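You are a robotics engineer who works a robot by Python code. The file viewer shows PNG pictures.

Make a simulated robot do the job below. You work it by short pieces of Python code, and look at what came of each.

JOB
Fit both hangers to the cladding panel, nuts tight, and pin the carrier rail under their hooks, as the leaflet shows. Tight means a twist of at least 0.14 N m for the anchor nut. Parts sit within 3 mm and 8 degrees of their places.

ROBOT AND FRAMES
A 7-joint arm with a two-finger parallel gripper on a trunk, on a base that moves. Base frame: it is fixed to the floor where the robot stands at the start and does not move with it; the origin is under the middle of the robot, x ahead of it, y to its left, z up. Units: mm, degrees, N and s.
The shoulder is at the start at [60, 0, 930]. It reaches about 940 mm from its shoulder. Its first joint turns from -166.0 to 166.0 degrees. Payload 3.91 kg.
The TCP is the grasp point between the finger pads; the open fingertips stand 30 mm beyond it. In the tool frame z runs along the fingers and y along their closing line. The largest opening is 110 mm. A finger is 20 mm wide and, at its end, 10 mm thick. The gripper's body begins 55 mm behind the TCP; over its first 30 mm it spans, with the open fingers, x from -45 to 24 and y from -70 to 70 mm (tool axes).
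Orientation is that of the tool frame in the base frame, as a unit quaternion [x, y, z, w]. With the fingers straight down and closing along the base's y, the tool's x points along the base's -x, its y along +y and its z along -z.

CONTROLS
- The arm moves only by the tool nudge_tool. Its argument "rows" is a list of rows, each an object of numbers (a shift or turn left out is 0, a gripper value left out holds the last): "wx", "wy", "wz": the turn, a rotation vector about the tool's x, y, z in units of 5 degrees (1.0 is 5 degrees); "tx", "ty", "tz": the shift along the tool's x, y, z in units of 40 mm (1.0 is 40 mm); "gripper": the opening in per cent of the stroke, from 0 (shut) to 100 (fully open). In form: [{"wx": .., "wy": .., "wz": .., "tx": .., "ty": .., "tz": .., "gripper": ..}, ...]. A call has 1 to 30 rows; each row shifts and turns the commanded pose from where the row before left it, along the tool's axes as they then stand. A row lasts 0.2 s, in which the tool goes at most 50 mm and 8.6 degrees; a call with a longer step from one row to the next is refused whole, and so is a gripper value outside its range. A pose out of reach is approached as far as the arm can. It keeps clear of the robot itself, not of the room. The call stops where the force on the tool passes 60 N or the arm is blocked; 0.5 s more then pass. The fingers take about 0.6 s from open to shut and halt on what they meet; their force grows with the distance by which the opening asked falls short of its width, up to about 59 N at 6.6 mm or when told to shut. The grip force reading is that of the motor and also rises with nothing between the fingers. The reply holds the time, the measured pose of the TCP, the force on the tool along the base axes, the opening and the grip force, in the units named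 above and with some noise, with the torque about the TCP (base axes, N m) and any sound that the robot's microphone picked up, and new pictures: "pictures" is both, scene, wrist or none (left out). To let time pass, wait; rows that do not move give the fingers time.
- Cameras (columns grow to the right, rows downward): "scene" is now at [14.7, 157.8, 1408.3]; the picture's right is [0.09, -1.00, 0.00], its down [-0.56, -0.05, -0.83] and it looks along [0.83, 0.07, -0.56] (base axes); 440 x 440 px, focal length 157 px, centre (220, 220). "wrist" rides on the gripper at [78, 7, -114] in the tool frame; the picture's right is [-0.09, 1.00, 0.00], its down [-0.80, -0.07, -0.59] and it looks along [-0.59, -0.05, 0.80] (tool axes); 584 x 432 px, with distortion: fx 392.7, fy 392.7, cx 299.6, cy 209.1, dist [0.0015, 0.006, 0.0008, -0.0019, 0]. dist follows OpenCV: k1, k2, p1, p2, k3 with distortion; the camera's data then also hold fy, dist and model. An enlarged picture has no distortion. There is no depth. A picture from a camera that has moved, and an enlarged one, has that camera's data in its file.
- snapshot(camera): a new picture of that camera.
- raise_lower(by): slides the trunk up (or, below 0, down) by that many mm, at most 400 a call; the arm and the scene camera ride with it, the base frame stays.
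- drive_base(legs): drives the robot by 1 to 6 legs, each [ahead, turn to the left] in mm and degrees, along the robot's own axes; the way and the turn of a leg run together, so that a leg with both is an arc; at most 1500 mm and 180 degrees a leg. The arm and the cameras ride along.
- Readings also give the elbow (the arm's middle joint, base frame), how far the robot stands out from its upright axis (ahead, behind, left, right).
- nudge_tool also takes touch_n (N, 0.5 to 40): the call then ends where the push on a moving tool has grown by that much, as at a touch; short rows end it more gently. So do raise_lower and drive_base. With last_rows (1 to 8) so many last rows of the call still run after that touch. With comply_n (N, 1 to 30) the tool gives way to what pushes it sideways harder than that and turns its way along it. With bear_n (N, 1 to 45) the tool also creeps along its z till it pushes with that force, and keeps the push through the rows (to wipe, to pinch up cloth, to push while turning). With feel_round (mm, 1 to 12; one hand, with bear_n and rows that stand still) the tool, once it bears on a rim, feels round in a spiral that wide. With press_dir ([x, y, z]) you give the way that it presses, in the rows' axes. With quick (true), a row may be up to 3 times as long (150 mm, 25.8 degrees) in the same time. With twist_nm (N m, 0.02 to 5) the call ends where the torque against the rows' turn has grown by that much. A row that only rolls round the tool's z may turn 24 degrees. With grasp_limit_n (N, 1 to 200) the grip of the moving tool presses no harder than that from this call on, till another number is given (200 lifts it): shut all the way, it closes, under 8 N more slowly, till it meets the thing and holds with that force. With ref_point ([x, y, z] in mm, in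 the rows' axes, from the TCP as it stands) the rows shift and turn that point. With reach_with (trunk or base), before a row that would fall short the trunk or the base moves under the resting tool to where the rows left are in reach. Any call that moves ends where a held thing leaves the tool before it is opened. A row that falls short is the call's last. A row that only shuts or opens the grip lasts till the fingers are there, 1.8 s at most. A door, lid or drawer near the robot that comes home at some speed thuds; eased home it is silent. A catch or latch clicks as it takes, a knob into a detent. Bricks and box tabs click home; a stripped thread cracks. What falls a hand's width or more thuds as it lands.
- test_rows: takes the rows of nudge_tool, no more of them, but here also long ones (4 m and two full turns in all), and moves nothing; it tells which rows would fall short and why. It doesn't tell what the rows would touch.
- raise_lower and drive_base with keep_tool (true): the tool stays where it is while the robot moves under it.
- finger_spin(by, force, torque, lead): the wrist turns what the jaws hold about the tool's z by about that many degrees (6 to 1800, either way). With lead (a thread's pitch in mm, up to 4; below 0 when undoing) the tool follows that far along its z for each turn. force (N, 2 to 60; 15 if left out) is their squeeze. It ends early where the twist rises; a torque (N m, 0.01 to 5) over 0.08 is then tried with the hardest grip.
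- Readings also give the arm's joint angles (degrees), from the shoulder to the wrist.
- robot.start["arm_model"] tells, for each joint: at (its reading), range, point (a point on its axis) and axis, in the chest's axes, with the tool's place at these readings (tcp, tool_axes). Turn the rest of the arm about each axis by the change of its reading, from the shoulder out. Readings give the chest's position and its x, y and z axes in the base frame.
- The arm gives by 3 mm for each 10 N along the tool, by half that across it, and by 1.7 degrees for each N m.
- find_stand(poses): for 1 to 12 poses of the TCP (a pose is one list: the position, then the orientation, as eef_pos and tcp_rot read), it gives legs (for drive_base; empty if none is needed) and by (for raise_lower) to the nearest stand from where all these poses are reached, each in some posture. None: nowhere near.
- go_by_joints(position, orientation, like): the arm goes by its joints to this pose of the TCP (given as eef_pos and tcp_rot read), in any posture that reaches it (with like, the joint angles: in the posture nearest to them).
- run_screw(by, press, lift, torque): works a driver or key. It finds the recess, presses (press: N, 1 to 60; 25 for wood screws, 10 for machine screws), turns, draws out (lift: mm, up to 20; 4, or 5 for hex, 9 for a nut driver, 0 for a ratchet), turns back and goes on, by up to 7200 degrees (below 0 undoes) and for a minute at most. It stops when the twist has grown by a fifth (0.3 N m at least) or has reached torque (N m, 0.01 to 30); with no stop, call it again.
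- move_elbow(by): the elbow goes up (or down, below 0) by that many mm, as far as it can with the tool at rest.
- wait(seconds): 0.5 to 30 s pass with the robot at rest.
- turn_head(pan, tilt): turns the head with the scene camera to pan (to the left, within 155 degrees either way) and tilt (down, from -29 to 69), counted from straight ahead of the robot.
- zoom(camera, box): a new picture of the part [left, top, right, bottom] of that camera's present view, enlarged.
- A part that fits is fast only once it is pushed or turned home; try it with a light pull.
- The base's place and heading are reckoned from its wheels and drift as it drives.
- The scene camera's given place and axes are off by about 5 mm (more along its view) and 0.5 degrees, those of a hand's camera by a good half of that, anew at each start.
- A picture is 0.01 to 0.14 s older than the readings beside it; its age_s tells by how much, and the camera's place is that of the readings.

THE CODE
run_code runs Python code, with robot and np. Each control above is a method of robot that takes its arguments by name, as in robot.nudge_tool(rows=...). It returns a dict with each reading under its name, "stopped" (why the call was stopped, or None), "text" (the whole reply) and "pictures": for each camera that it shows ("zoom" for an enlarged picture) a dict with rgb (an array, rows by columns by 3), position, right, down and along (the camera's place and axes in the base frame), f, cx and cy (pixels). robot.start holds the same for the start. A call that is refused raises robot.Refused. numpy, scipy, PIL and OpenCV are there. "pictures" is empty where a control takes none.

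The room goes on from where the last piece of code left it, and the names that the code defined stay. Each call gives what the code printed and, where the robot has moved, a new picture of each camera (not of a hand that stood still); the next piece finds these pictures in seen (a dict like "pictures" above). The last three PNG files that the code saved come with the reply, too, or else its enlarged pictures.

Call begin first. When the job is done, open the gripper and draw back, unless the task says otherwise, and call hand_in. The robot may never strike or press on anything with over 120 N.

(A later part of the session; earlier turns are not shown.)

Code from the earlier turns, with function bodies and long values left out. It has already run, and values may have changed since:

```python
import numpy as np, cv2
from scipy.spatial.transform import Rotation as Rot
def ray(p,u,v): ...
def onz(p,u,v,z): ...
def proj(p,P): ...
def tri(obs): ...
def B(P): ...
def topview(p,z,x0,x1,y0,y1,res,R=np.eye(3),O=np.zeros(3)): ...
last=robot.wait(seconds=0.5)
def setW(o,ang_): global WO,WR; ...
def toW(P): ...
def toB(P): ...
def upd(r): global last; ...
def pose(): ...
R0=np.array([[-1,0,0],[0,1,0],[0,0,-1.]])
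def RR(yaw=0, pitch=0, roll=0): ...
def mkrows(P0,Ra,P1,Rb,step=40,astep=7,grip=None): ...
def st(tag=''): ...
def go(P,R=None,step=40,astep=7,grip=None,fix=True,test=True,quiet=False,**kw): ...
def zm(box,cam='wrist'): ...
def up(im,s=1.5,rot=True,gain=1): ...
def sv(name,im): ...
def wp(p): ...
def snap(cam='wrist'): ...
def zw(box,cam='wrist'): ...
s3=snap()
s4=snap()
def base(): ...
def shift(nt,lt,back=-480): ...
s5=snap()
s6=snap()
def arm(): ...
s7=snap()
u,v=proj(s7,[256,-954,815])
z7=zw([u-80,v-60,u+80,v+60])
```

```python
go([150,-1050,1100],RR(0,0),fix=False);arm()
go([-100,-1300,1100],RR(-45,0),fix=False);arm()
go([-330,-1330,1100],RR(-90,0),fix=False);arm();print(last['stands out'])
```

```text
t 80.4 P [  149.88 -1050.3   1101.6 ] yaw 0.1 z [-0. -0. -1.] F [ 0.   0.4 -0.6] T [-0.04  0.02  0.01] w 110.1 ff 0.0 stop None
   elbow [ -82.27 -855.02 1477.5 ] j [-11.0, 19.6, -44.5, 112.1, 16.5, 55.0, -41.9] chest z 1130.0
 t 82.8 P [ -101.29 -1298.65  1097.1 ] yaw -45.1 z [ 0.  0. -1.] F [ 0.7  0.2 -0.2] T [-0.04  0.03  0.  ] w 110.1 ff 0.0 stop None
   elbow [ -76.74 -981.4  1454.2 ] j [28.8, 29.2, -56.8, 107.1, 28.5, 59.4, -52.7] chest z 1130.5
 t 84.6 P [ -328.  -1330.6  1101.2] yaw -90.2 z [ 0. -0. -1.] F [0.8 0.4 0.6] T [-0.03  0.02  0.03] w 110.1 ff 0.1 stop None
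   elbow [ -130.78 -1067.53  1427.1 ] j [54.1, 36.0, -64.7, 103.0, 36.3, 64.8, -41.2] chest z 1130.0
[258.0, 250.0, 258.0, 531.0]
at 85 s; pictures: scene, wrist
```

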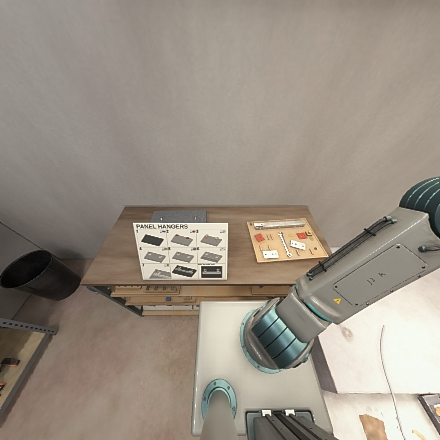

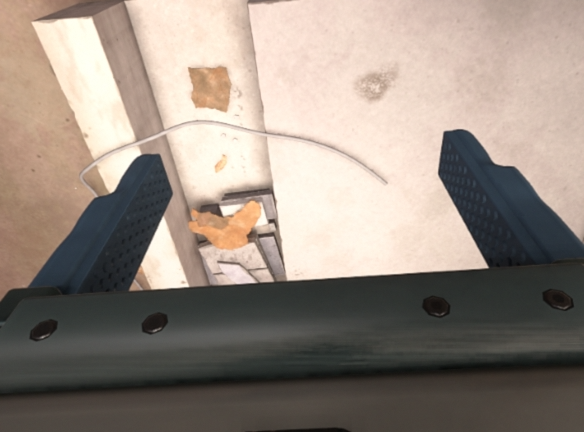

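```python
def segdist(a,b,c,d):
    t=np.linspace(0,1,40)[:,None];A=a+(b-a)*t;C=c+(d-c)*t
    return np.linalg.norm(A[:,None]-C[None],axis=2).min()
LEAF=(np.array([160,-315,1052.]),np.array([160,-765,1052.]))
def arm():
    P,R=pose();wr=P-205*R[:,2];e=toW(last['elbow'])
    print('   elbow',e,'j',last['joint angles'],'chest z',last['chest position'][2],'forearm-leaflet %.0f hand-leaflet %.0f'%(segdist(e,wr,*LEAF),segdist(P,wr,*LEAF)))
def shot(box=None):
    # picture plus the tool pose that goes with it
    r=robot.snapshot(camera='wrist') if box is None else robot.zoom(camera='wrist',box=[int(round(b)) for b in box])
    p=wp(r['pictures']['wrist' if box is None else 'zoom']);p['P'],p['R']=pose();return p
def settle(t=0.5): upd(robot.wait(seconds=t))
go([-100,-1200,1150],RR(-30,0),fix=False)
go([150,-900,1150],RR(0,0),fix=False)
go([330,-600,1150],RR(0,0),fix=False);arm()
cal=[]
for P,R in [([330,-570,1020],RR(0,0)),([330,-560,940],RR(0,0)),([340,-590,960],RR(45,0)),([350,-590,960],RR(90,0))]:
    go(P,R,fix=False);arm();settle();cal.append(shot())
sv('a.png',np.vstack([np.hstack([c['rgb'] for c in cal[:2]]),np.hstack([c['rgb'] for c in cal[2:]])]))
```

```text
t 86.8 P [ -100.12 -1201.59  1148.6 ] yaw -29.8 z [-0.    0.01 -1.  ] F [-0.7  0.2 -0.8] T [0.04 0.01 0.  ] w 110.1 ff 0.0 stop None
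 t 89.2 P [ 150.25 -899.92 1149.  ] yaw -0.1 z [ 0.  0. -1.] F [ 0.9 -1.   0.6] T [ 0.02 -0.03  0.  ] w 110.1 ff 0.1 stop None
 t 91.5 P [ 329.7  -598.95 1152.4 ] yaw -0.3 z [-0. -0. -1.] F [-1.3 -0.8 -0.2] T [ 0.01 -0.05  0.01] w 110.1 ff 0.1 stop None
   elbow [  -8.49 -699.81 1388.6 ] j [-37.6, 42.2, -25.5, 61.9, 17.1, 79.3, 14.8] chest z 1127.8 forearm-leaflet 320 hand-leaflet 197
 t 92.8 P [ 331.41 -570.26 1017.6 ] yaw -0.1 z [ 0.  0. -1.] F [-1.4 -0.4  0.7] T [0.01 0.02 0.02] w 110.1 ff 0.0 stop None
   elbow [  16.02 -673.03 1343.4 ] j [-38.8, 50.4, -22.2, 69.1, 18.9, 63.8, 15.5] chest z 1127.8 forearm-leaflet 221 hand-leaflet 171
 t 94.2 P [ 328.62 -561.19  940.6 ] yaw -0.1 z [ 0.  0. -1.] F [0.2 0.6 0.1] T [-0.02 -0.04 -0.01] w 110.1 ff 0.0 stop None
   elbow [  29.98 -655.77 1307.3 ] j [-39.5, 56.7, -21.7, 70.4, 21.7, 56.8, 14.8] chest z 1129.1 forearm-leaflet 163 hand-leaflet 169
 t 96.5 P [ 341.51 -587.5   961.1 ] yaw 45.2 z [ 0.  0. -1.] F [ 0.2 -0.3 -0.4] T [-0.   -0.02  0.02] w 110.1 ff 0.0 stop None
   elbow [  45.92 -695.03 1325.8 ] j [-31.2, 53.4, -11.3, 70.6, 10.8, 56.9, -26.9] chest z 1129.0 forearm-leaflet 187 hand-leaflet 181
 t 98.8 P [ 349.27 -591.06  961.6 ] yaw 90.1 z [ 0. -0. -1.] F [ 0.3 -0.3  0.6] T [-0.03 -0.01 -0.02] w 110.1 ff 0.1 stop None
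   elbow [  58.92 -715.05 1321.3 ] j [-25.7, 54.3, -2.3, 68.1, 2.1, 57.7, -67.1] chest z 1128.0 forearm-leaflet 190 hand-leaflet 189
at 99 s; pictures: scene, wrist, a.png
```

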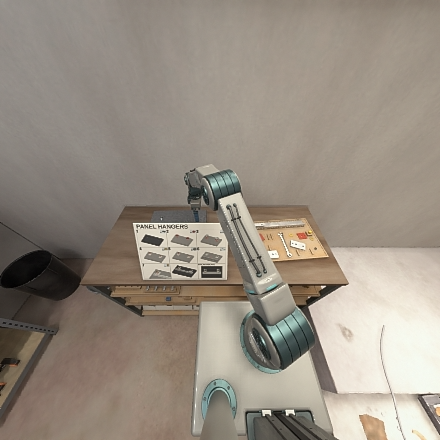

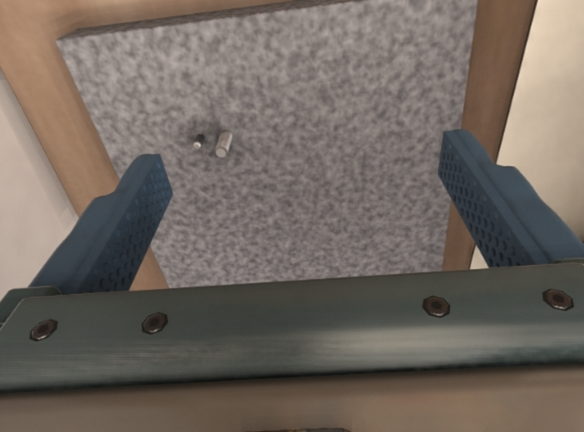

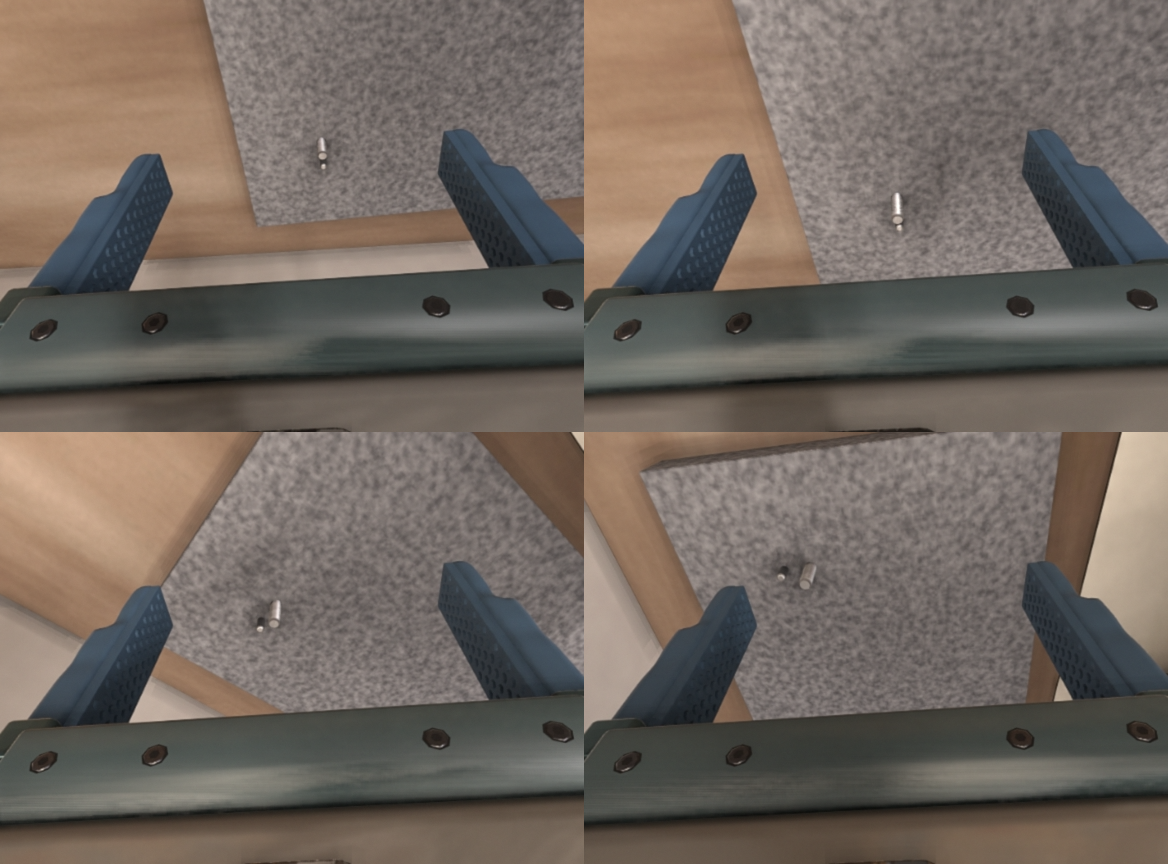

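```python
for P,R in [([380,-590,940],RR(135,0)),([370,-570,910],RR(90,-15)),([340,-570,920],RR(30,10)),([350,-560,920],RR(0,0,15)),([340,-560,960],RR(-45,0)),([350,-540,940],RR(-90,0)),([360,-570,905],RR(0,0))]:
    go(P,R,fix=False);arm();settle();cal.append(shot())
sv('a.png',np.vstack([np.hstack([c['rgb'] for c in cal[4:7]]),np.hstack([c['rgb'] for c in cal[7:10]])]))
```

```text
t 101.0 P [ 381.48 -591.85  939.  ] yaw 134.9 z [-0.   -0.01 -1.  ] F [-0.3  1.  -0.4] T [-0.02  0.   -0.01] w 110.1 ff 0.1 stop None
   elbow [  89.82 -736.58 1280.6 ] j [-19.7, 61.4, 8.0, 57.7, -8.2, 61.7, -107.8] chest z 1128.0 forearm-leaflet 177 hand-leaflet 222
 t 103.4 P [ 368.06 -568.31  909.8 ] yaw 89.9 z [-0.01 -0.26 -0.97] F [-0.7  0.3 -0.6] T [-0.02 -0.01  0.02] w 110.1 ff 0.1 stop None
   elbow [  73.45 -667.32 1230.  ] j [-32.4, 68.9, -7.3, 48.1, -6.5, 70.8, -58.4] chest z 1128.0 forearm-leaflet 132 hand-leaflet 209
 t 106.3 P [ 339.98 -571.66  920.4 ] yaw 29.8 z [ 0.15  0.08 -0.98] F [-0.1  0.4 -0.2] T [ 0.01 -0.02  0.  ] w 110.1 ff 0.1 stop None
   elbow [  37.88 -682.6  1325.7 ] j [-33.5, 53.4, -11.8, 79.3, 15.5, 38.7, -14.2] chest z 1129.0 forearm-leaflet 145 hand-leaflet 158
 t 108.2 P [ 351.22 -559.    917.8 ] yaw 0.1 z [ 0.    0.26 -0.97] F [-0.2 -0.6  0.6] T [-0.03 -0.01  0.01] w 110.1 ff 0.1 stop None
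   elbow [  64.97 -702.51 1299.7 ] j [-27.8, 57.6, -9.1, 70.6, 28.7, 49.7, 4.5] chest z 1129.0 forearm-leaflet 157 hand-leaflet 191
 t 110.4 P [ 339.75 -561.93  959.6 ] yaw -45.2 z [ 0.01  0.01 -1.  ] F [ 0.2 -0.5  0. ] T [0.03 0.   0.02] w 110.1 ff 0.1 stop None
   elbow [  22.77 -640.68 1299.3 ] j [-42.3, 57.8, -29.2, 67.6, 28.3, 60.9, 56.3] chest z 1128.8 forearm-leaflet 174 hand-leaflet 179
 t 112.8 P [ 349.19 -539.59  939.2 ] yaw -90.0 z [-0. -0. -1.] F [-0.2  0.2 -0.1] T [ 0.02 -0.    0.07] w 110.1 ff 0.0 stop None
   elbow [  29.93 -616.54 1264.8 ] j [-45.2, 64.6, -36.4, 60.4, 36.1, 65.2, 100.4] chest z 1128.8 forearm-leaflet 153 hand-leaflet 189
 t 116.3 P [ 360.73 -568.9   906.  ] yaw 0.1 z [-0. -0. -1.] F [ 0.1  0.1 -0.6] T [ 0.01  0.01 -0.01] w 110.1 ff 0.1 stop None
   elbow [  58.52 -661.55 1265.2 ] j [-35.6, 63.7, -20.3, 61.3, 21.3, 58.4, 14.3] chest z 1128.9 forearm-leaflet 144 hand-leaflet 201
at 117 s; pictures: scene, wrist, a.png
```

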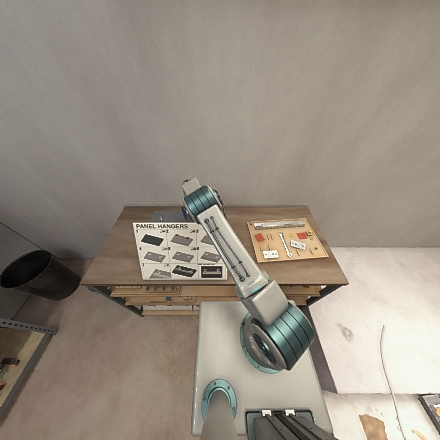

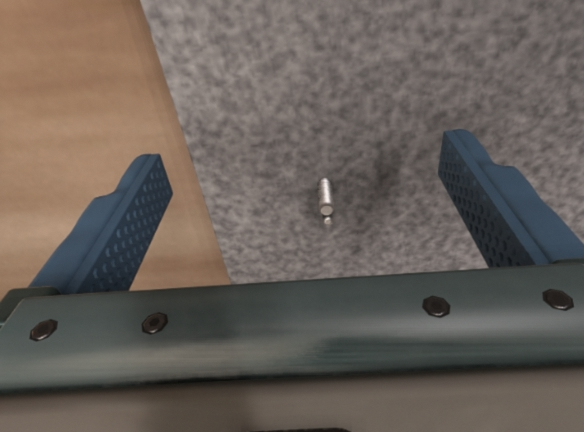

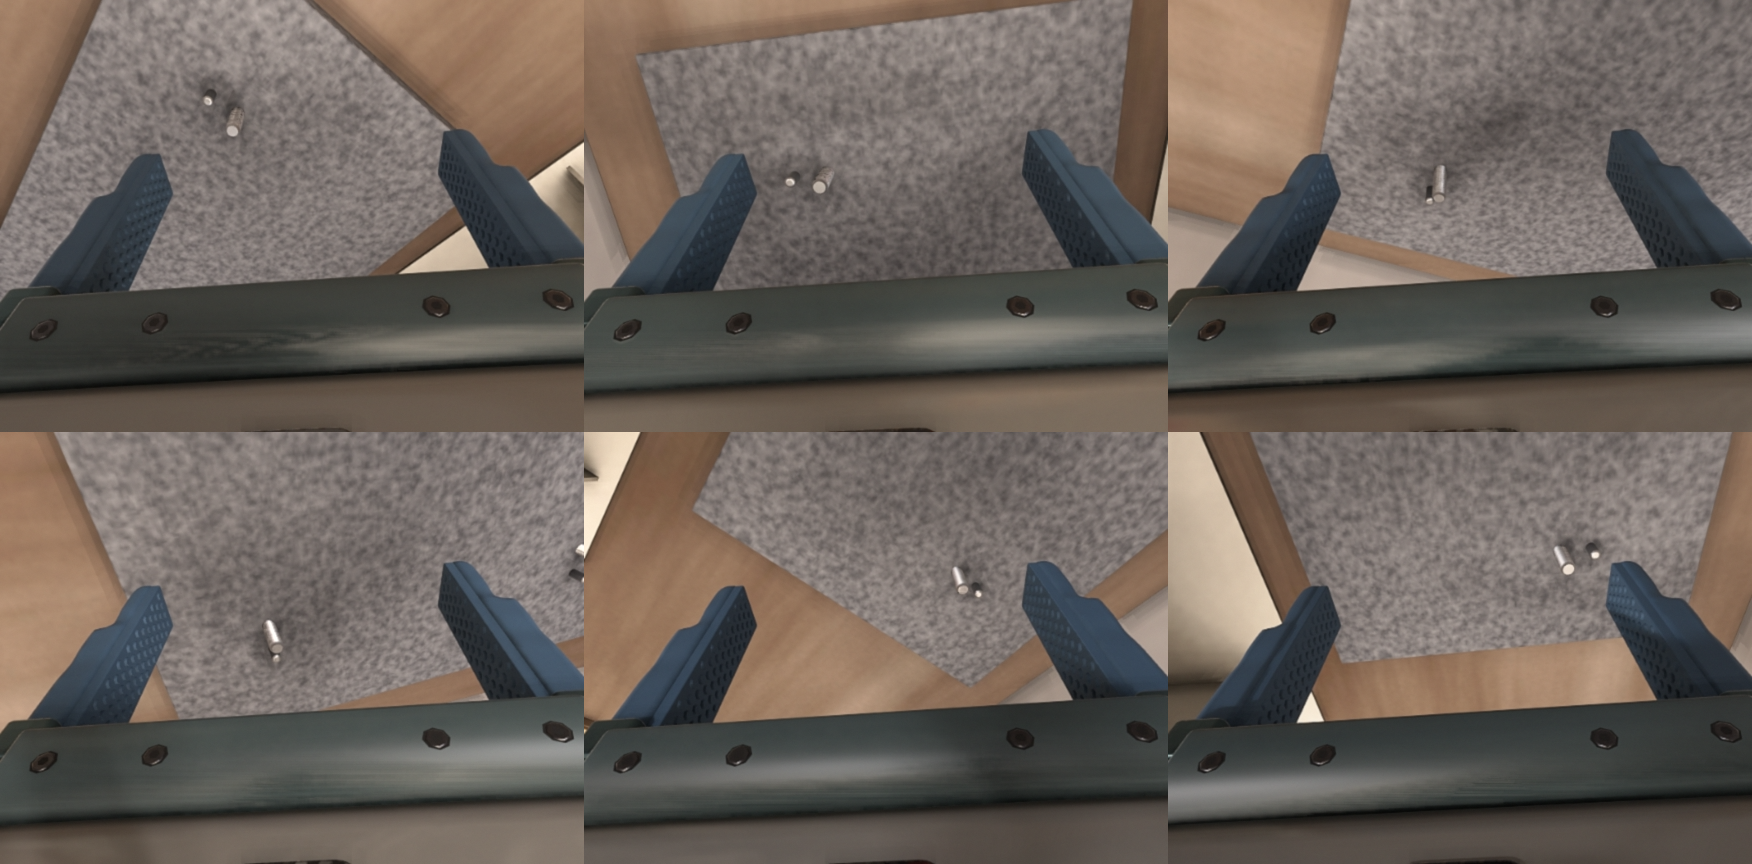

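```python
from scipy.optimize import least_squares
def Rc(p): return np.stack([p['right'],p['down'],p['along']],1)
def orth(M):
    U,_,V=np.linalg.svd(M);return U@V
Ts=[c['R'].T@(c['position']-c['P']) for c in cal];Rs=[c['R'].T@Rc(c) for c in cal]
print(np.mean(Ts,0),np.std(Ts,0));HT0=np.mean(Ts,0);HR0=orth(np.mean(Rs,0))
print([round(np.degrees(Rot.from_matrix(HR0.T@orth(r)).magnitude()),3) for r in Rs])
DIST=np.array(cal[0]['dist'],float)
def projv(p,P):
    q=np.array(P,float)-p['position']; x,y,z=q@p['right'],q@p['down'],q@p['along']
    a,b=x/z,y/z
    if p.get('dist') is not None:
        k1,k2,p1,p2,k3=p['dist']; r2=a*a+b*b; g=1+k1*r2+k2*r2*r2
        a,b=a*g+2*p1*a*b+p2*(r2+2*a*a), b*g+p1*(r2+2*b*b)+2*p2*a*b
    return np.stack([p['cx']+p['f']*a,p['cy']+p['f']*b],-1)
def norm_xy(p,uv):
    uv=np.array(uv,float).reshape(-1,2)
    if p.get('dist') is not None:
        K=np.array([[p['f'],0,p['cx']],[0,p['f'],p['cy']],[0,0,1.]])
        return cv2.undistortPoints(uv[:,None],K,np.array(p['dist'],float))[:,0]
    return (uv-[p['cx'],p['cy']])/p['f']
gm=np.full((432,584),255,np.uint8)
cv2.fillPoly(gm,[np.array([[0,275],[25,275],[85,192],[112,185],[135,147],[165,147],[180,195],[140,283],[478,262],[432,175],[437,123],[472,123],[500,158],[520,160],[584,225],[584,432],[0,432]])],0)
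def rect(p,z,n0,n1,l0,l1,res,mask=None,img=None):
    X,Y=np.meshgrid(np.arange(n1,n0,-res),np.arange(l1,l0,-res),indexing='ij')
    uv=projv(p,np.stack([X,Y,np.full_like(X,z,dtype=float)],-1)).astype(np.float32)
    im=cv2.remap(p['rgb'] if img is None else img,uv[...,0],uv[...,1],cv2.INTER_CUBIC)
    if mask is None: return im
    return im,cv2.remap(mask,uv[...,0],uv[...,1],cv2.INTER_NEAREST)
def hp(im,s=8):
    g=cv2.cvtColor(im,cv2.COLOR_RGB2GRAY).astype(np.float32);b=cv2.GaussianBlur(g,(0,0),s)
    return cv2.GaussianBlur((g-b)/(b+5),(0,0),1.0)
def match(A,mA,Bm,mB,hw=22,sr=24,stp=36,thr=0.7):
    out=[]
    for i in range(hw+sr,A.shape[0]-hw-sr,stp):
        for j in range(hw+sr,A.shape[1]-hw-sr,stp):
            if mA[i-hw:i+hw+1,j-hw:j+hw+1].min()==0 or mB[i-hw:i+hw+1,j-hw:j+hw+1].min()==0: continue
            c=cv2.matchTemplate(Bm[i-hw-sr:i+hw+sr+1,j-hw-sr:j+hw+sr+1],A[i-hw:i+hw+1,j-hw:j+hw+1],cv2.TM_CCOEFF_NORMED)
            a,b=np.unravel_index(c.argmax(),c.shape)
            if c[a,b]<thr or min(a,b)==0 or max(a,b)==2*sr: continue
            da=0.5*(c[a-1,b]-c[a+1,b])/(c[a-1,b]-2*c[a,b]+c[a+1,b]);db=0.5*(c[a,b-1]-c[a,b+1])/(c[a,b-1]-2*c[a,b]+c[a,b+1])
            out.append([i,j,i+a-sr+da,j+b-sr+db,c[a,b]])
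    return np.array(out).reshape(-1,5)
def withcam(p,HT,HR,dP=None,dR=None):
    q=dict(p);P=p['P'];R=p['R']
    if dP is not None: P=P+dP;R=Rot.from_rotvec(dR).as_matrix()@R
    q['position']=P+R@HT;M=R@HR;q['right'],q['down'],q['along']=M.T;return q
def corr(cams,z,res=0.5,sr=24):
    box=(255,490,-628,-400)
    rs=[]
    for c in cams:
        im,m=rect(c,z,*box,res,gm);rs.append((hp(im),m))
    C=[]
    for a in range(len(cams)):
        for b in range(a+1,len(cams)):
            M=match(*rs[a],*rs[b],sr=sr)
            if len(M)==0: continue
            Pa=np.stack([box[1]-M[:,0]*res,box[3]-M[:,1]*res,np.full(len(M),z)],1);Pb=np.stack([box[1]-M[:,2]*res,box[3]-M[:,3]*res,np.full(len(M),z)],1)
            ok=np.linalg.norm(Pa[:,:2]-[412,-558],axis=1)>35
            if ok.sum()<2: continue
            C.append((a,b,norm_xy(cams[a],projv(cams[a],Pa[ok])),norm_xy(cams[b],projv(cams[b],Pb[ok]))))
    return C
def hit(c,xy,z):
    d=np.c_[xy,np.ones(len(xy))]@Rc(c).T;return (c['position']+d*((z-c['position'][2])/d[:,2])[:,None])[:,:2]
C=corr([withcam(c,HT0,HR0) for c in cal],826)
print(len(C),sum(len(c[2]) for c in C))
def resid(x,C,per=False):
    HT=HT0+x[:3];HR=HR0@Rot.from_rotvec(x[3:6]/200).as_matrix();z=826+x[6]
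    cs=[withcam(c,HT,HR,x[7+6*i:10+6*i],x[10+6*i:13+6*i]/200) if per else withcam(c,HT,HR) for i,c in enumerate(cal)]
    r=[(hit(cs[a],xa,z)-hit(cs[b],xb,z)).ravel() for a,b,xa,xb in C]
    if per: r.append(x[7:]*0.5)
    return np.concatenate(r)
print('rms before',np.sqrt(np.mean(resid(np.zeros(7),C)**2)))
s=least_squares(resid,np.zeros(7),args=(C,),loss='soft_l1',f_scale=0.3);print(s.x,np.sqrt(np.mean(s.fun**2)),np.median(abs(s.fun)))
```

```text
[  77.81    7.1  -113.24] [0.97 1.37 0.71]
[np.float64(0.101), np.float64(0.084), np.float64(0.07), np.float64(0.211), np.float64(0.076), np.float64(0.125), np.float64(0.245), np.float64(0.166), np.float64(0.183), np.float64(0.095), np.float64(0.138)]
55 2329
rms before 4.6171033947084945
[ 2.83 -0.23 -0.92  0.51  0.33 -1.55  4.84] 0.9438466216854704 0.6676256772220484
at 117 s; pictures: none, as the robot has not moved
```

```python
print(np.array(Ts))
for c in cal:
    c['Pe'],c['Re']=c['P'],c['R']
def fromcam(c):
    R=orth(Rc(c))@HR0.T;return c['position']-R@HT0,R
for c in cal: c['P'],c['R']=fromcam(c)
s2=least_squares(resid,np.zeros(7),args=(C,),loss='soft_l1',f_scale=0.3);print(s2.x,np.sqrt(np.mean(s2.fun**2)),np.median(abs(s2.fun)))
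x0=np.r_[s2.x,np.zeros(66)]
s3_=least_squares(resid,x0,args=(C,True),loss='soft_l1',f_scale=0.3);print(s3_.x[:7],np.sqrt(np.mean(s3_.fun**2)),np.median(abs(s3_.fun)));print(s3_.x[7:].reshape(-1,6))
```

```text
[[  78.44    8.25 -114.04]
 [  78.04    8.53 -113.4 ]
 [  78.25    6.37 -111.42]
 [  75.72    5.3  -113.41]
 [  78.22    6.34 -113.  ]
 [  78.21    6.33 -114.15]
 [  76.75    8.98 -113.12]
 [  77.54    4.68 -112.99]
 [  79.01    7.49 -113.21]
 [  78.96    8.75 -114.  ]
 [  76.79    7.05 -112.96]]
[ 1.5   1.98  5.97 -0.88 -1.98  1.05  3.26] 1.1344458405700044 0.6274336141934214
[ 1.32 -0.25  4.96 -0.13 -0.32  1.24  3.19] 0.047589797437271715 0.017443235317671224
[[ 0.64 -1.49 -0.24  0.   -0.37 -0.99]
 [ 0.35 -0.95  0.61  0.09  0.13 -0.15]
 [-0.47  0.07  1.89 -0.04  0.03  0.27]
 [-0.3  -1.31 -0.68 -0.06 -0.22  0.05]
 [-0.08  0.38  0.09  0.09 -0.08  0.26]
 [-0.33  0.69 -0.59  0.08  0.21 -0.14]
 [ 0.34 -0.56 -0.17 -0.07  0.12  0.23]
 [-0.12  0.66  0.21  0.23 -0.22  0.01]
 [-0.14  0.28 -0.3   0.08  0.57  0.05]
 [ 0.27  0.6  -0.23  0.11  0.14  0.06]
 [-0.02  0.06  0.7   0.15 -0.26 -0.18]]
at 117 s; pictures: none, as the robot has not moved
```

```python
rest=[]
for i in range(6):
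    settle(0.5);r=robot.snapshot(camera='wrist');c=wp(r['pictures']['wrist']);c['P'],c['R']=pose();rest.append(c)
    print(last['time'],c['P'],last['tcp_rot'],c['position'],c['along'].round(4),last['joint angles'],last['chest position'],r.get('eef_pos'))
g=[cv2.cvtColor(c['rgb'],cv2.COLOR_RGB2GRAY).astype(np.float32)[10:160,200:430] for c in [cal[-1]]+rest]
print([np.round(cv2.phaseCorrelate(g[0],x)[0],2) for x in g])
print(cal[-1]['Pe'],cal[-1]['position'])
```

```text
117.3 [ 361.23 -568.91  905.7 ] [-0.327, 0.945, -0.001, 0.0] [ 284.6  -561.67 1018.7 ] [ 0.59 -0.05 -0.81] [-35.5, 63.8, -20.3, 61.2, 21.3, 58.5, 14.5] [697.8, -729.7, 1128.9] None
117.8 [ 361.23 -568.91  905.7 ] [-0.327, 0.945, -0.001, 0.0] [ 284.6  -561.67 1018.7 ] [ 0.59 -0.05 -0.81] [-35.5, 63.8, -20.3, 61.2, 21.3, 58.5, 14.5] [697.8, -729.7, 1128.9] None
118.3 [ 361.23 -568.91  905.7 ] [-0.327, 0.945, -0.001, 0.0] [ 284.6  -561.67 1018.7 ] [ 0.59 -0.05 -0.81] [-35.5, 63.8, -20.3, 61.2, 21.3, 58.5, 14.5] [697.8, -729.7, 1128.9] None
118.8 [ 361.23 -568.91  905.7 ] [-0.327, 0.945, -0.001, 0.0] [ 284.6  -561.67 1018.7 ] [ 0.59 -0.05 -0.81] [-35.5, 63.8, -20.3, 61.2, 21.3, 58.5, 14.5] [697.8, -729.7, 1128.9] None
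119.3 [ 361.23 -568.91  905.7 ] [-0.327, 0.945, -0.001, 0.0] [ 284.66 -561.59 1018.7 ] [ 0.59 -0.05 -0.81] [-35.5, 63.8, -20.3, 61.2, 21.3, 58.5, 14.5] [697.8, -729.7, 1128.9] None
119.8 [ 361.23 -568.91  905.7 ] [-0.327, 0.945, -0.001, 0.0] [ 284.6  -561.67 1018.7 ] [ 0.59 -0.05 -0.81] [-35.5, 63.8, -20.3, 61.2, 21.3, 58.5, 14.5] [697.8, -729.7, 1128.9] None
[array([-0., -0.]), array([-0.23,  0.08]), array([-0.23,  0.04]), array([-0.21,  0.07]), array([-0.24,  0.08]), array([-0.29,  0.07]), array([-0.28,  0.09])]
[ 361.31 -568.97  905.7 ] [ 284.6  -561.67 1018.7 ]
at 120 s; pictures: scene, wrist
```

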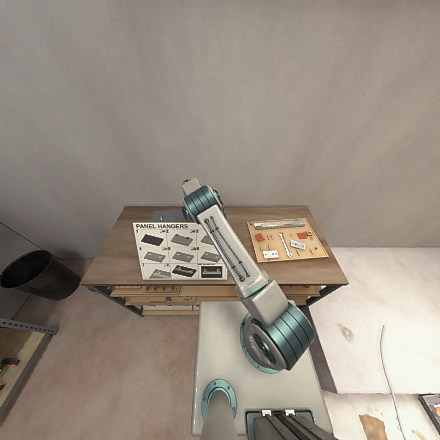

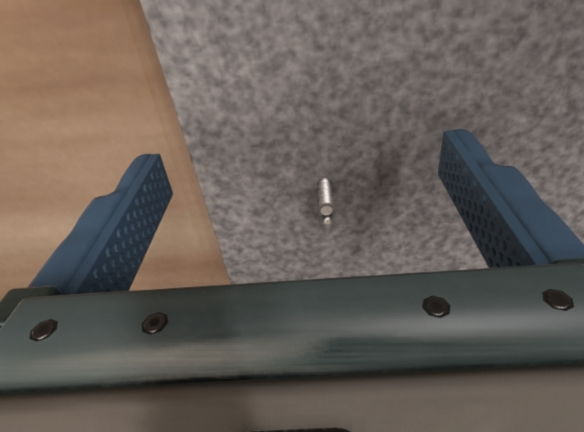

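```python
NV=len(cal)
for c in cal: c['Pc'],c['Rcam']=fromcam(c); c['P'],c['R']=c['Pe'],c['Re']
def unpack(x):
    HT=HT0+x[:3];HR=HR0@Rot.from_rotvec(x[3:6]/200).as_matrix();z=826+x[6]
    return HT,HR,z,[withcam(c,HT,HR,x[7+6*i:10+6*i],x[10+6*i:13+6*i]/200) for i,c in enumerate(cal)]
def resid2(x,C):
    HT,HR,z,cs=unpack(x)
    r=[(hit(cs[a],xa,z)-hit(cs[b],xb,z)).ravel()/0.1 for a,b,xa,xb in C]
    for i,c in enumerate(cal):
        dP=x[7+6*i:10+6*i];dR=x[10+6*i:13+6*i]
        r+= [dP/0.7,dR/0.35,(c['P']+dP-c['Pc'])/0.9,Rot.from_matrix(Rot.from_rotvec(dR/200).as_matrix()@c['R']@c['Rcam'].T).as_rotvec()*200/0.35]
    r+=[x[:3]/3,x[3:6]/1.2]
    return np.concatenate(r)
sol=least_squares(resid2,s3_.x,args=(C,))
HT,HR,ZP,cs=unpack(sol.x)
C=corr(cs,ZP,sr=6);sol=least_squares(resid2,sol.x,args=(C,),loss='soft_l1',f_scale=2)
HT,HR,ZP,cs=unpack(sol.x)
cov=np.linalg.inv(sol.jac.T@sol.jac)
print(sol.x[:7],np.sqrt(np.diag(cov))[:7],HT,ZP);print(sol.x[7:].reshape(-1,6))
print(np.array([c['P']+sol.x[7+6*i:10+6*i]-c['Pc'] for i,c in enumerate(cal)]).std(0))
```

```text
[ 0.32 -0.97  4.18 -0.11  0.29  0.44  6.94] [0.62 0.37 1.7  0.08 0.35 0.48 1.62] [  78.13    6.13 -109.06] 832.9447051474804
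[[-0.18 -0.65 -0.79  0.08 -0.14 -1.13]
 [ 0.27  0.27  0.73  0.23 -0.08  0.08]
 [-0.53 -0.74 -0.44 -0.15  0.02  0.09]
 [ 0.66  0.58 -1.12 -0.58  0.09  0.25]
 [-0.05  0.72 -0.19 -0.12 -0.04  0.06]
 [-0.23 -0.17  0.78  0.01 -0.39  0.2 ]
 [ 0.8   1.3   0.27 -0.03 -0.31 -0.49]
 [ 0.02 -1.08 -0.19  0.3  -0.48  0.44]
 [-0.47  0.91 -0.46 -0.02  0.06 -0.26]
 [ 1.76  0.76  0.57 -0.14  0.09  0.23]
 [ 0.37 -0.04  0.68  0.11  0.15  0.05]]
[0.57 0.78 0.84]
at 120 s; pictures: none, as the robot has not moved
```

```python
def grip(pc,n=4,**kw):
    upd(robot.nudge_tool(rows=[dict(gripper=float(pc))]+[dict(tx=0)]*(n-1),**kw));return last
def toolcam(p):
    q=dict(p);q['position']=HT.copy();q['right'],q['down'],q['along']=HR.T;return q
go([340,-680,930],RR(0,0),fix=False);arm()
fa=shot([115,130,215,205]);fb=shot([400,110,500,185])
sv('a.png',np.hstack([up(fa['rgb'],1.5,False),up(fb['rgb'],1.5,False)]))
for q,sg in((fa,-1),(fb,1)):
    print(q['f'],q['cx'],q['cy'],projv(toolcam(q),[[10,55*sg,30],[-10,55*sg,30],[10,65*sg,30]])*1.5)
grip(15);print(last['grip_width'])
fc=shot([250,120,350,195]);sv('b.png',up(fc['rgb'],2,False));w=last['grip_width']/2
print(projv(toolcam(fc),[[10,-w,30],[-10,-w,30],[10,w,30],[-10,w,30]])*2)
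```

```text
t 120.9 P [ 339.15 -679.93  930.1 ] yaw -0.0 z [ 0.  0. -1.] F [-0.1  0.2  0.1] T [-0.01  0.02  0.03] w 110.1 ff 0.1 stop None
   elbow [  49.48 -707.63 1332.1 ] j [-29.3, 52.5, -19.6, 80.6, 20.2, 50.3, 3.5] chest z 1128.9 forearm-leaflet 170 hand-leaflet 179
2285.4 1073.1 460.1 [[391.99 166.82]
 [514.86 532.35]
 [176.81 184.6 ]]
2280.4 -583.3 576.7 [[368.5  139.75]
 [314.98 532.05]
 [601.17 120.52]]
16.7
[[319.07 226.84]
 [387.09 728.81]
 [817.1  185.69]
 [849.46 693.24]]
at 122 s; pictures: scene, wrist, a.png, b.png
```

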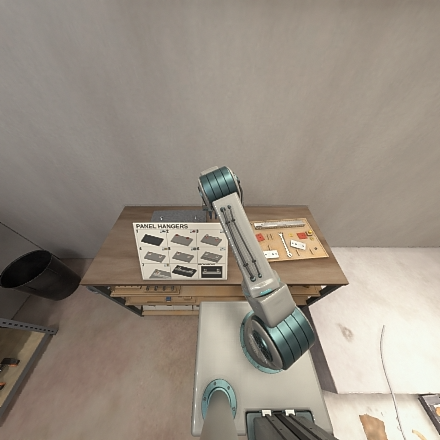

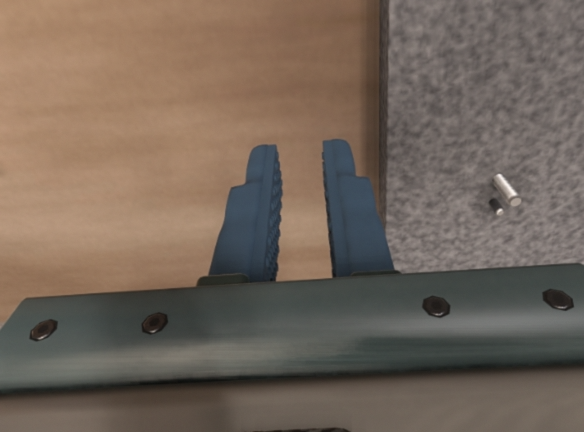

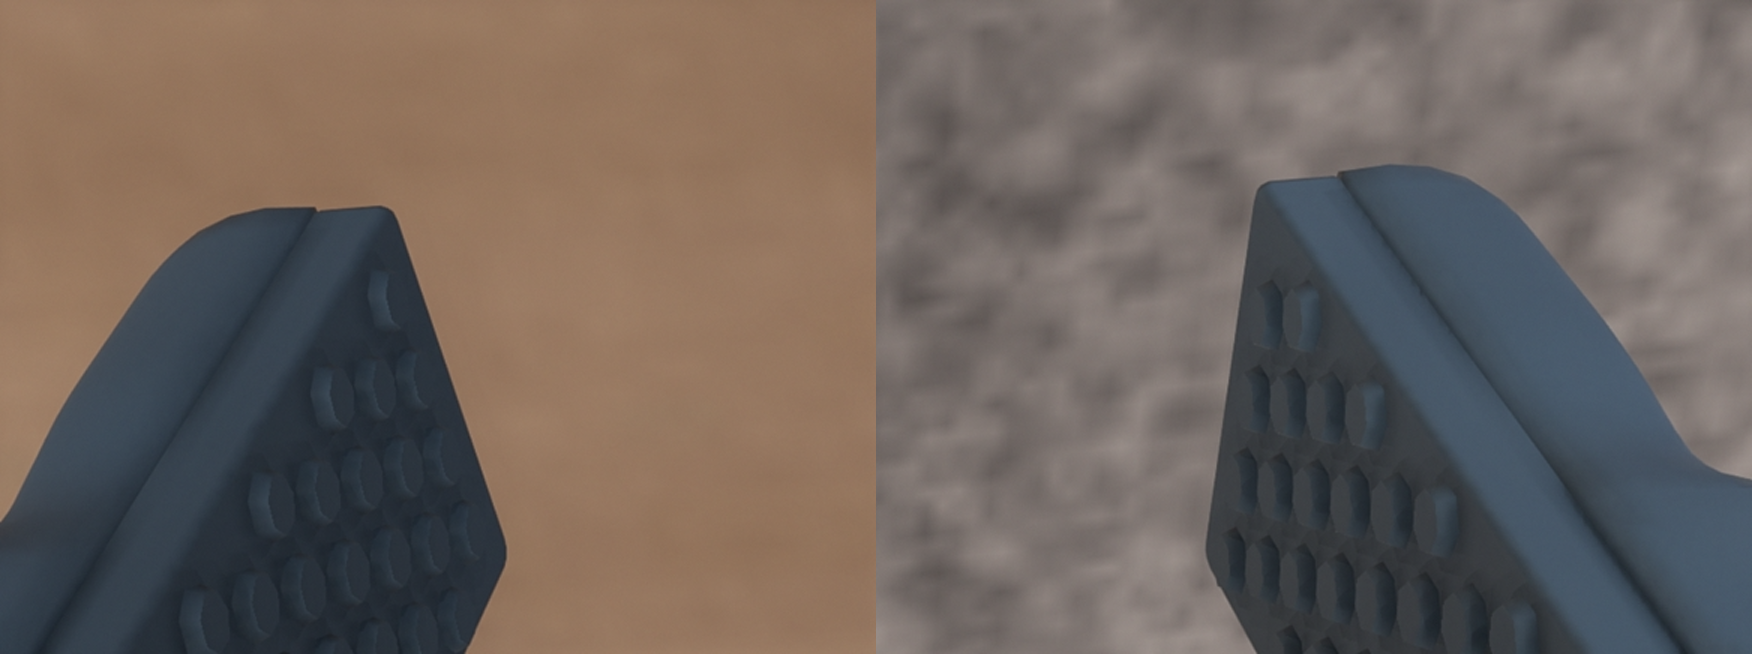

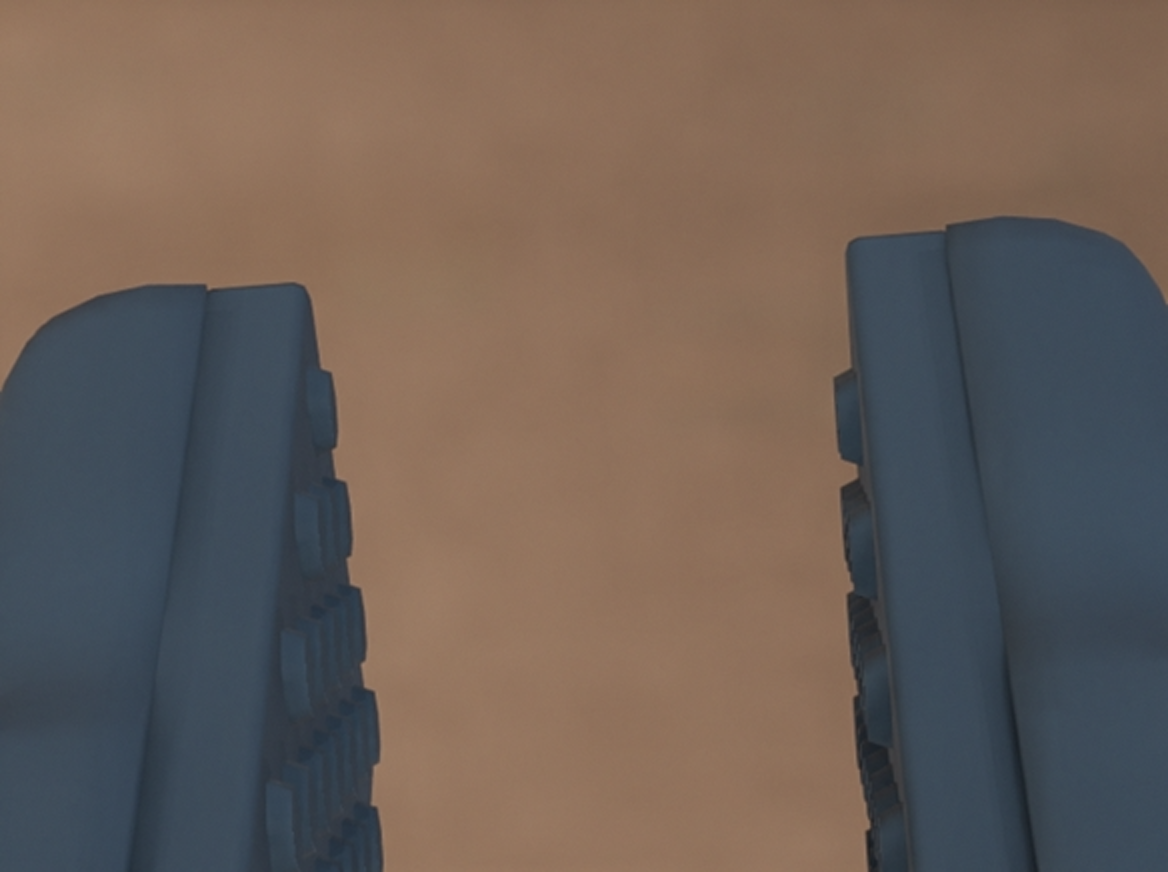

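```python
fobs=[(fa,393/1.5,204/1.5,1,-1,110.1),(fa,510/1.5,555/1.5,-1,-1,110.1),(fb,383/1.5,181/1.5,1,1,110.1),(fb,328/1.5,562/1.5,-1,1,110.1),(fc,306/2,282/2,1,-1,16.7),(fc,845/2,238/2,1,1,16.7)]
def fres(T,M,e,hw):
    r=[]
    for q,u,v,sx,sy,w in fobs:
        c=dict(q);c['position']=T;c['right'],c['down'],c['along']=M.T
        r+=list(projv(c,[sx*hw,sy*(w/2+e),30])-[u-0.25,v-0.25])
    return np.array(r)
f=least_squares(lambda x:fres(x[:3],HR,x[3],x[4]),[78,6,-110,0.5,10]);print(f.x,f.fun)
f=least_squares(lambda x:fres(x[:3],HR@Rot.from_rotvec(x[5:8]/200).as_matrix(),x[3],x[4]),[78,6,-110,0.5,10,0,0,0]);print(f.x,f.fun)
def resid3(x,C):
    HT,HR,z,cs=unpack(x)
    return np.r_[resid2(x[:-2],C),fres(HT,HR,x[-2],x[-1])/1.5]
sol3=least_squares(resid3,np.r_[sol.x,0.6,9.7],args=(C,),loss='soft_l1',f_scale=2)
HT,HR,ZP,cs=unpack(sol3.x);cov=np.linalg.inv(sol3.jac.T@sol3.jac)
print(sol3.x[:7],sol3.x[-2:],np.sqrt(np.diag(cov))[:7],HT,ZP,sol3.fun[-12:])
```

```text
[  80.01    6.06 -109.34    0.77    9.79] [-0.85  1.65  0.76  2.58 -1.03 -0.86  0.36 -2.6   0.43 -0.27  0.42 -0.38]
[  79.88    6.55 -109.38    0.77    9.78    0.12   -0.51   -0.56] [-0.61 -0.31  0.61  0.57 -0.59  1.03  0.63 -0.63  0.01 -0.6   0.05 -0.07]
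[ 2.06 -1.21  4.1  -0.1   0.53  0.08  3.7 ] [0.71 9.76] [0.17 0.12 0.27 0.08 0.15 0.16 0.5 ] [  79.88    5.89 -109.14] 829.6992064093778 [-0.88 -0.06 -0.19  0.61 -0.34  0.42  0.2  -0.98  0.99 -0.52  0.05 -0.15]
at 122 s; pictures: none, as the robot has not moved
```

```python
# map of the panel from the calibration views
RES=0.4;MB=(240,500,-640,-260)
def build_map(cams,z):
    acc=0;ws=0
    for c in cams:
        im,m=rect(c,z,*MB,RES,gm);g=hp(im,10)
        X,Y=np.meshgrid(np.arange(MB[1],MB[0],-RES),np.arange(MB[3],MB[2],-RES),indexing='ij')
        d=np.sqrt((X-c['position'][0])**2+(Y-c['position'][1])**2+(z-c['position'][2])**2)
        w=(cv2.erode(m,np.ones((15,15),np.uint8))>0)*((c['position'][2]-z)/d*(250/d)**2)**2
        acc=acc+g*w;ws=ws+w
    return (acc/np.maximum(ws,1e-9)).astype(np.float32),((ws>0)*255).astype(np.uint8)
MAP,MM=build_map(cs,ZP)
sv('a.png',np.clip(128+MAP*600,0,255).astype(np.uint8))
def rel(d,drv=(0,0,0),step=40,astep=7,grip=None,R=None,**kw):
    # shift d in bench axes, turn drv (deg, bench axes)
    Ra=pose()[1] if R is None else R
    rows=mkrows([0,0,0],Ra,d,Rot.from_rotvec(drv,degrees=True).as_matrix()@Ra,step,astep,grip)
    for i in range(0,len(rows),30):
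        upd(robot.nudge_tool(rows=rows[i:i+30],**kw))
        if last['stopped']: return False
    return True
go([340,-570,900],RR(0,0),fix=False)
tr=[]
for d in [(0,0,0),(0,0,-5),(5,0,0),(-5,0,0),(0,5,0),(0,-5,0),(1,0,0),(-1,0,0),(0,0,5)]:
    rel(d,R=R0);settle();c=shot();tr.append((d,c))
gm_small=np.full((432,584),255,np.uint8);gm_small[260:]=0;gm_small[130:,190:410]=0
def locate(p,mask,sr=30,show=False,init=None,excl=[],zp=None,hw=22,stp=30):
    zp=ZP if zp is None else zp
    c=withcam(p,HT,HR) if init is None else init
    c=dict(c)
    for it in range(2):
        im,m=rect(c,zp,*MB,RES,mask);g=hp(im,10)
        M=match(g,m,MAP,MM,hw=hw,sr=sr if it==0 else 5,stp=stp,thr=0.6)
        if len(M)<6: print('locate: few',len(M));return None
        Pa=np.stack([MB[1]-M[:,0]*RES,MB[3]-M[:,1]*RES,np.full(len(M),zp)],1);Pb=np.stack([MB[1]-M[:,2]*RES,MB[3]-M[:,3]*RES],1)
        dd=Pb-Pa[:,:2];ok=np.linalg.norm(dd-np.median(dd,0),axis=1)<(4 if it==0 else 1)
        for e,rad in excl: ok&=np.linalg.norm(Pb-e,axis=1)>rad
        xy=norm_xy(c,projv(c,Pa[ok]));Pb=Pb[ok]
        def mk(x):
            q=dict(c);q['position']=c['position']+x[:3];q['right'],q['down'],q['along']=(Rot.from_rotvec(x[3:]/200).as_matrix()@Rc(c)).T;return q
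        s=least_squares(lambda x:np.r_[(hit(mk(x),xy,zp)-Pb).ravel(),x*0.003],np.zeros(6),loss='soft_l1',f_scale=0.15)
        c=mk(s.x)
    c['Rv']=Rc(c)@HR.T;c['Pv']=c['position']-c['Rv']@HT;c['n']=len(xy);c['rms']=float(np.median(abs(s.fun[:-6])))
    return c
for d,c in tr:
    q=locate(c,gm_small,excl=[((412,-558),35)]);print(d,c['P'],q['Pv'],Rot.from_matrix(q['Rv']@R0.T).as_rotvec(degrees=True),Rot.from_matrix(c['R']@R0.T).as_rotvec(degrees=True),q['n'],round(q['rms'],3))
```

```text
t 123.4 P [ 340.05 -571.08  898.7 ] yaw 0.1 z [-0. -0. -1.] F [-0.4 -0.2  0.5] T [ 0.02 -0.   -0.02] w 16.7 ff 0.0 stop None
(0, 0, 0) [ 340.15 -571.28  898.6 ] [ 340.23 -570.74  898.53] [-0.1   0.06 -0.02] [-0.07  0.15  0.08] 87 0.014
(0, 0, -5) [ 340.43 -571.25  893.8 ] [ 341.21 -570.38  893.98] [-0.09  0.07 -0.01] [-0.07  0.15  0.08] 79 0.017
(5, 0, 0) [ 345.52 -569.79  892.8 ] [ 345.73 -570.21  893.8 ] [-0.07  0.08 -0.01] [-0.11  0.04 -0.03] 81 0.014
(-5, 0, 0) [ 340.97 -570.4   894.5 ] [ 341.03 -569.78  894.32] [-0.07  0.08  0.  ] [-0.11  0.04 -0.03] 82 0.019
(0, 5, 0) [ 340.96 -563.78  894.2 ] [ 341.66 -564.68  894.4 ] [-0.11  0.05 -0.01] [-0.11  0.04 -0.03] 84 0.021
(0, -5, 0) [ 342.52 -570.86  894.8 ] [ 341.75 -569.48  894.79] [-0.1   0.08 -0.  ] [-0.11  0.04 -0.03] 83 0.015
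(1, 0, 0) [ 342.08 -570.13  893.8 ] [ 342.86 -569.41  894.64] [-0.09  0.08 -0.  ] [-0.11  0.04 -0.03] 84 0.013
(-1, 0, 0) [ 341.44 -570.13  894.9 ] [ 341.9  -570.19  894.48] [-0.09  0.06 -0.01] [-0.11  0.04 -0.03] 81 0.014
(0, 0, 5) [ 341.49 -570.56  901.  ] [ 341.95 -569.92  900.26] [-0.11  0.06 -0.  ] [-0.11  0.04 -0.03] 88 0.018
at 133 s; pictures: scene, wrist, a.png
```

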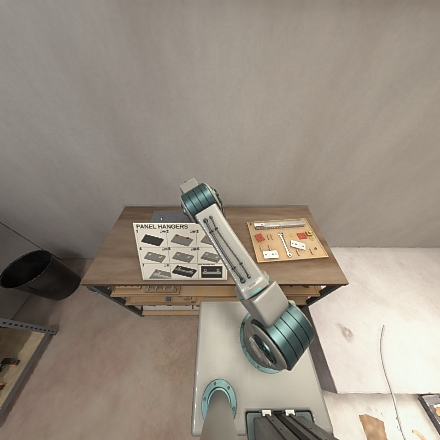

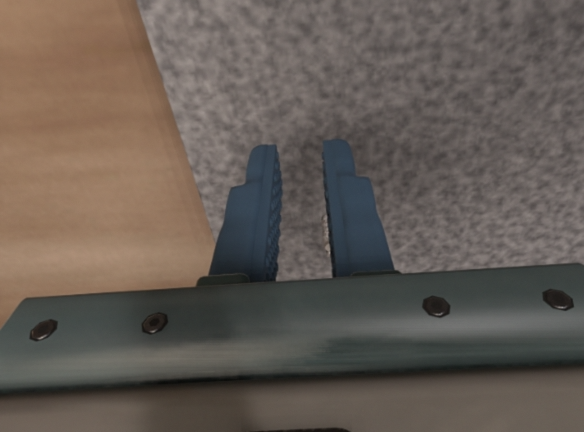

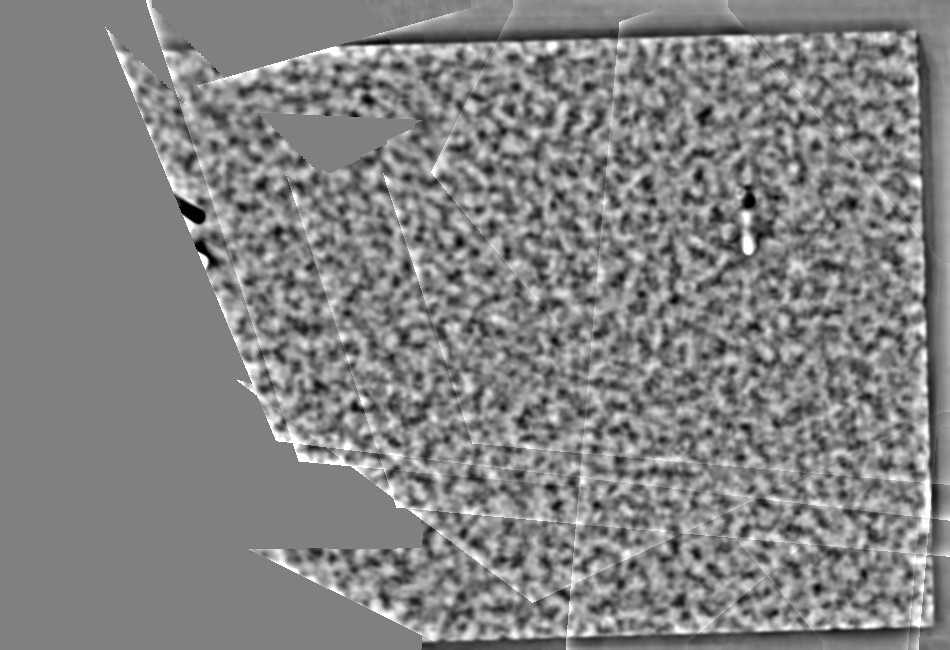

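```python
def touch(dist,n=2.0,stp=1.0,dirn=(0,0,-1),**kw):
    R=pose()[1];t=R.T@np.array(dirn,float)*stp/40
    N=int(np.ceil(dist/stp))
    while N>0:
        k=min(N,30);N-=k
        upd(robot.nudge_tool(rows=[dict(tx=float(t[0]),ty=float(t[1]),tz=float(t[2]))]*k,touch_n=n,**kw))
        if last['stopped']: return True
    return False
go([340,-570,868],RR(0,0),fix=False);arm()
touch(14,2,0.5);print(last['text'])
settle();st();q=locate(shot(),gm_small,excl=[((412,-558),35)]);print(q['Pv'],q['n'])
rel((0,0,-1),R=R0);settle();st();q=locate(shot(),gm_small,excl=[((412,-558),35)]);print(q['Pv'],q['n'])
rel((0,0,15),R=R0);settle();st()
```

```text
t 133.6 P [ 339.74 -569.69  866.2 ] yaw -0.0 z [-0. -0. -1.] F [-0.5  0.   0.1] T [ 0.05 -0.02  0.02] w 16.7 ff 0.1 stop None
   elbow [  56.67 -651.45 1262.6 ] j [-36.7, 64.4, -19.1, 67.5, 22.0, 51.6, 13.8] chest z 1129.1 forearm-leaflet 117 hand-leaflet 180
time: 137.6
eef_pos: [1024.7, -110.3, 860.6]
tcp_rot: [-0.327, 0.945, -0.001, 0.0]
wrist_force: [0.1, -0.7, 1.5]
wrist_torque: [-0.01, 0.02, -0.04]
grip_width: 16.6
finger_force: 0.0
joint angles: [-36.5, 65.0, -18.9, 67.3, 22.0, 51.2, 13.7]
elbow: [852.4, -352.0, 1260.7]
joints allow a turn about the tool's z of: [180.0, -220.0]
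trunk travel left (down, up): [-575.0, 35.0]
robot x, y, heading: [698.3, -731.8, 38.0]
stands out: [692.0, 250.0, 345.0, 258.0]
chest position: [697.9, -730.0, 1129.0]
chest axes: [[0.7889, 0.6146, 0.0], [-0.6146, 0.7889, -0.0001], [-0.0001, 0.0001, 1.0]]
head pan, tilt: [0.0, 48.1]
stopped in row 18: the force on the tool changed by as much as was asked; the commanded pose now lies on the row's line, as far along as the tool got
 t 138.1 P [ 341.  -568.9  860.1] yaw -0.0 z [-0. -0. -1.] F [-0.2 -0.4  0.4] T [-0.03 -0.02 -0.04] w 16.6 ff 0.0 stop None
[ 340.52 -569.02  860.28] 49
 t 139.0 P [ 340.9 -569.2  860.1] yaw -0.0 z [-0. -0. -1.] F [-0.5 -0.8  2.6] T [0.05 0.01 0.  ] w 16.6 ff 0.1 stop None
[ 340.45 -569.14  860.26] 49
 t 140.2 P [ 338.39 -569.64  873.7 ] yaw -0.0 z [-0. -0. -1.] F [-0.1  0.1 -0.3] T [-0.03 -0.04 -0.04] w 16.7 ff 0.0 stop None
at 140 s; pictures: scene, wrist
```

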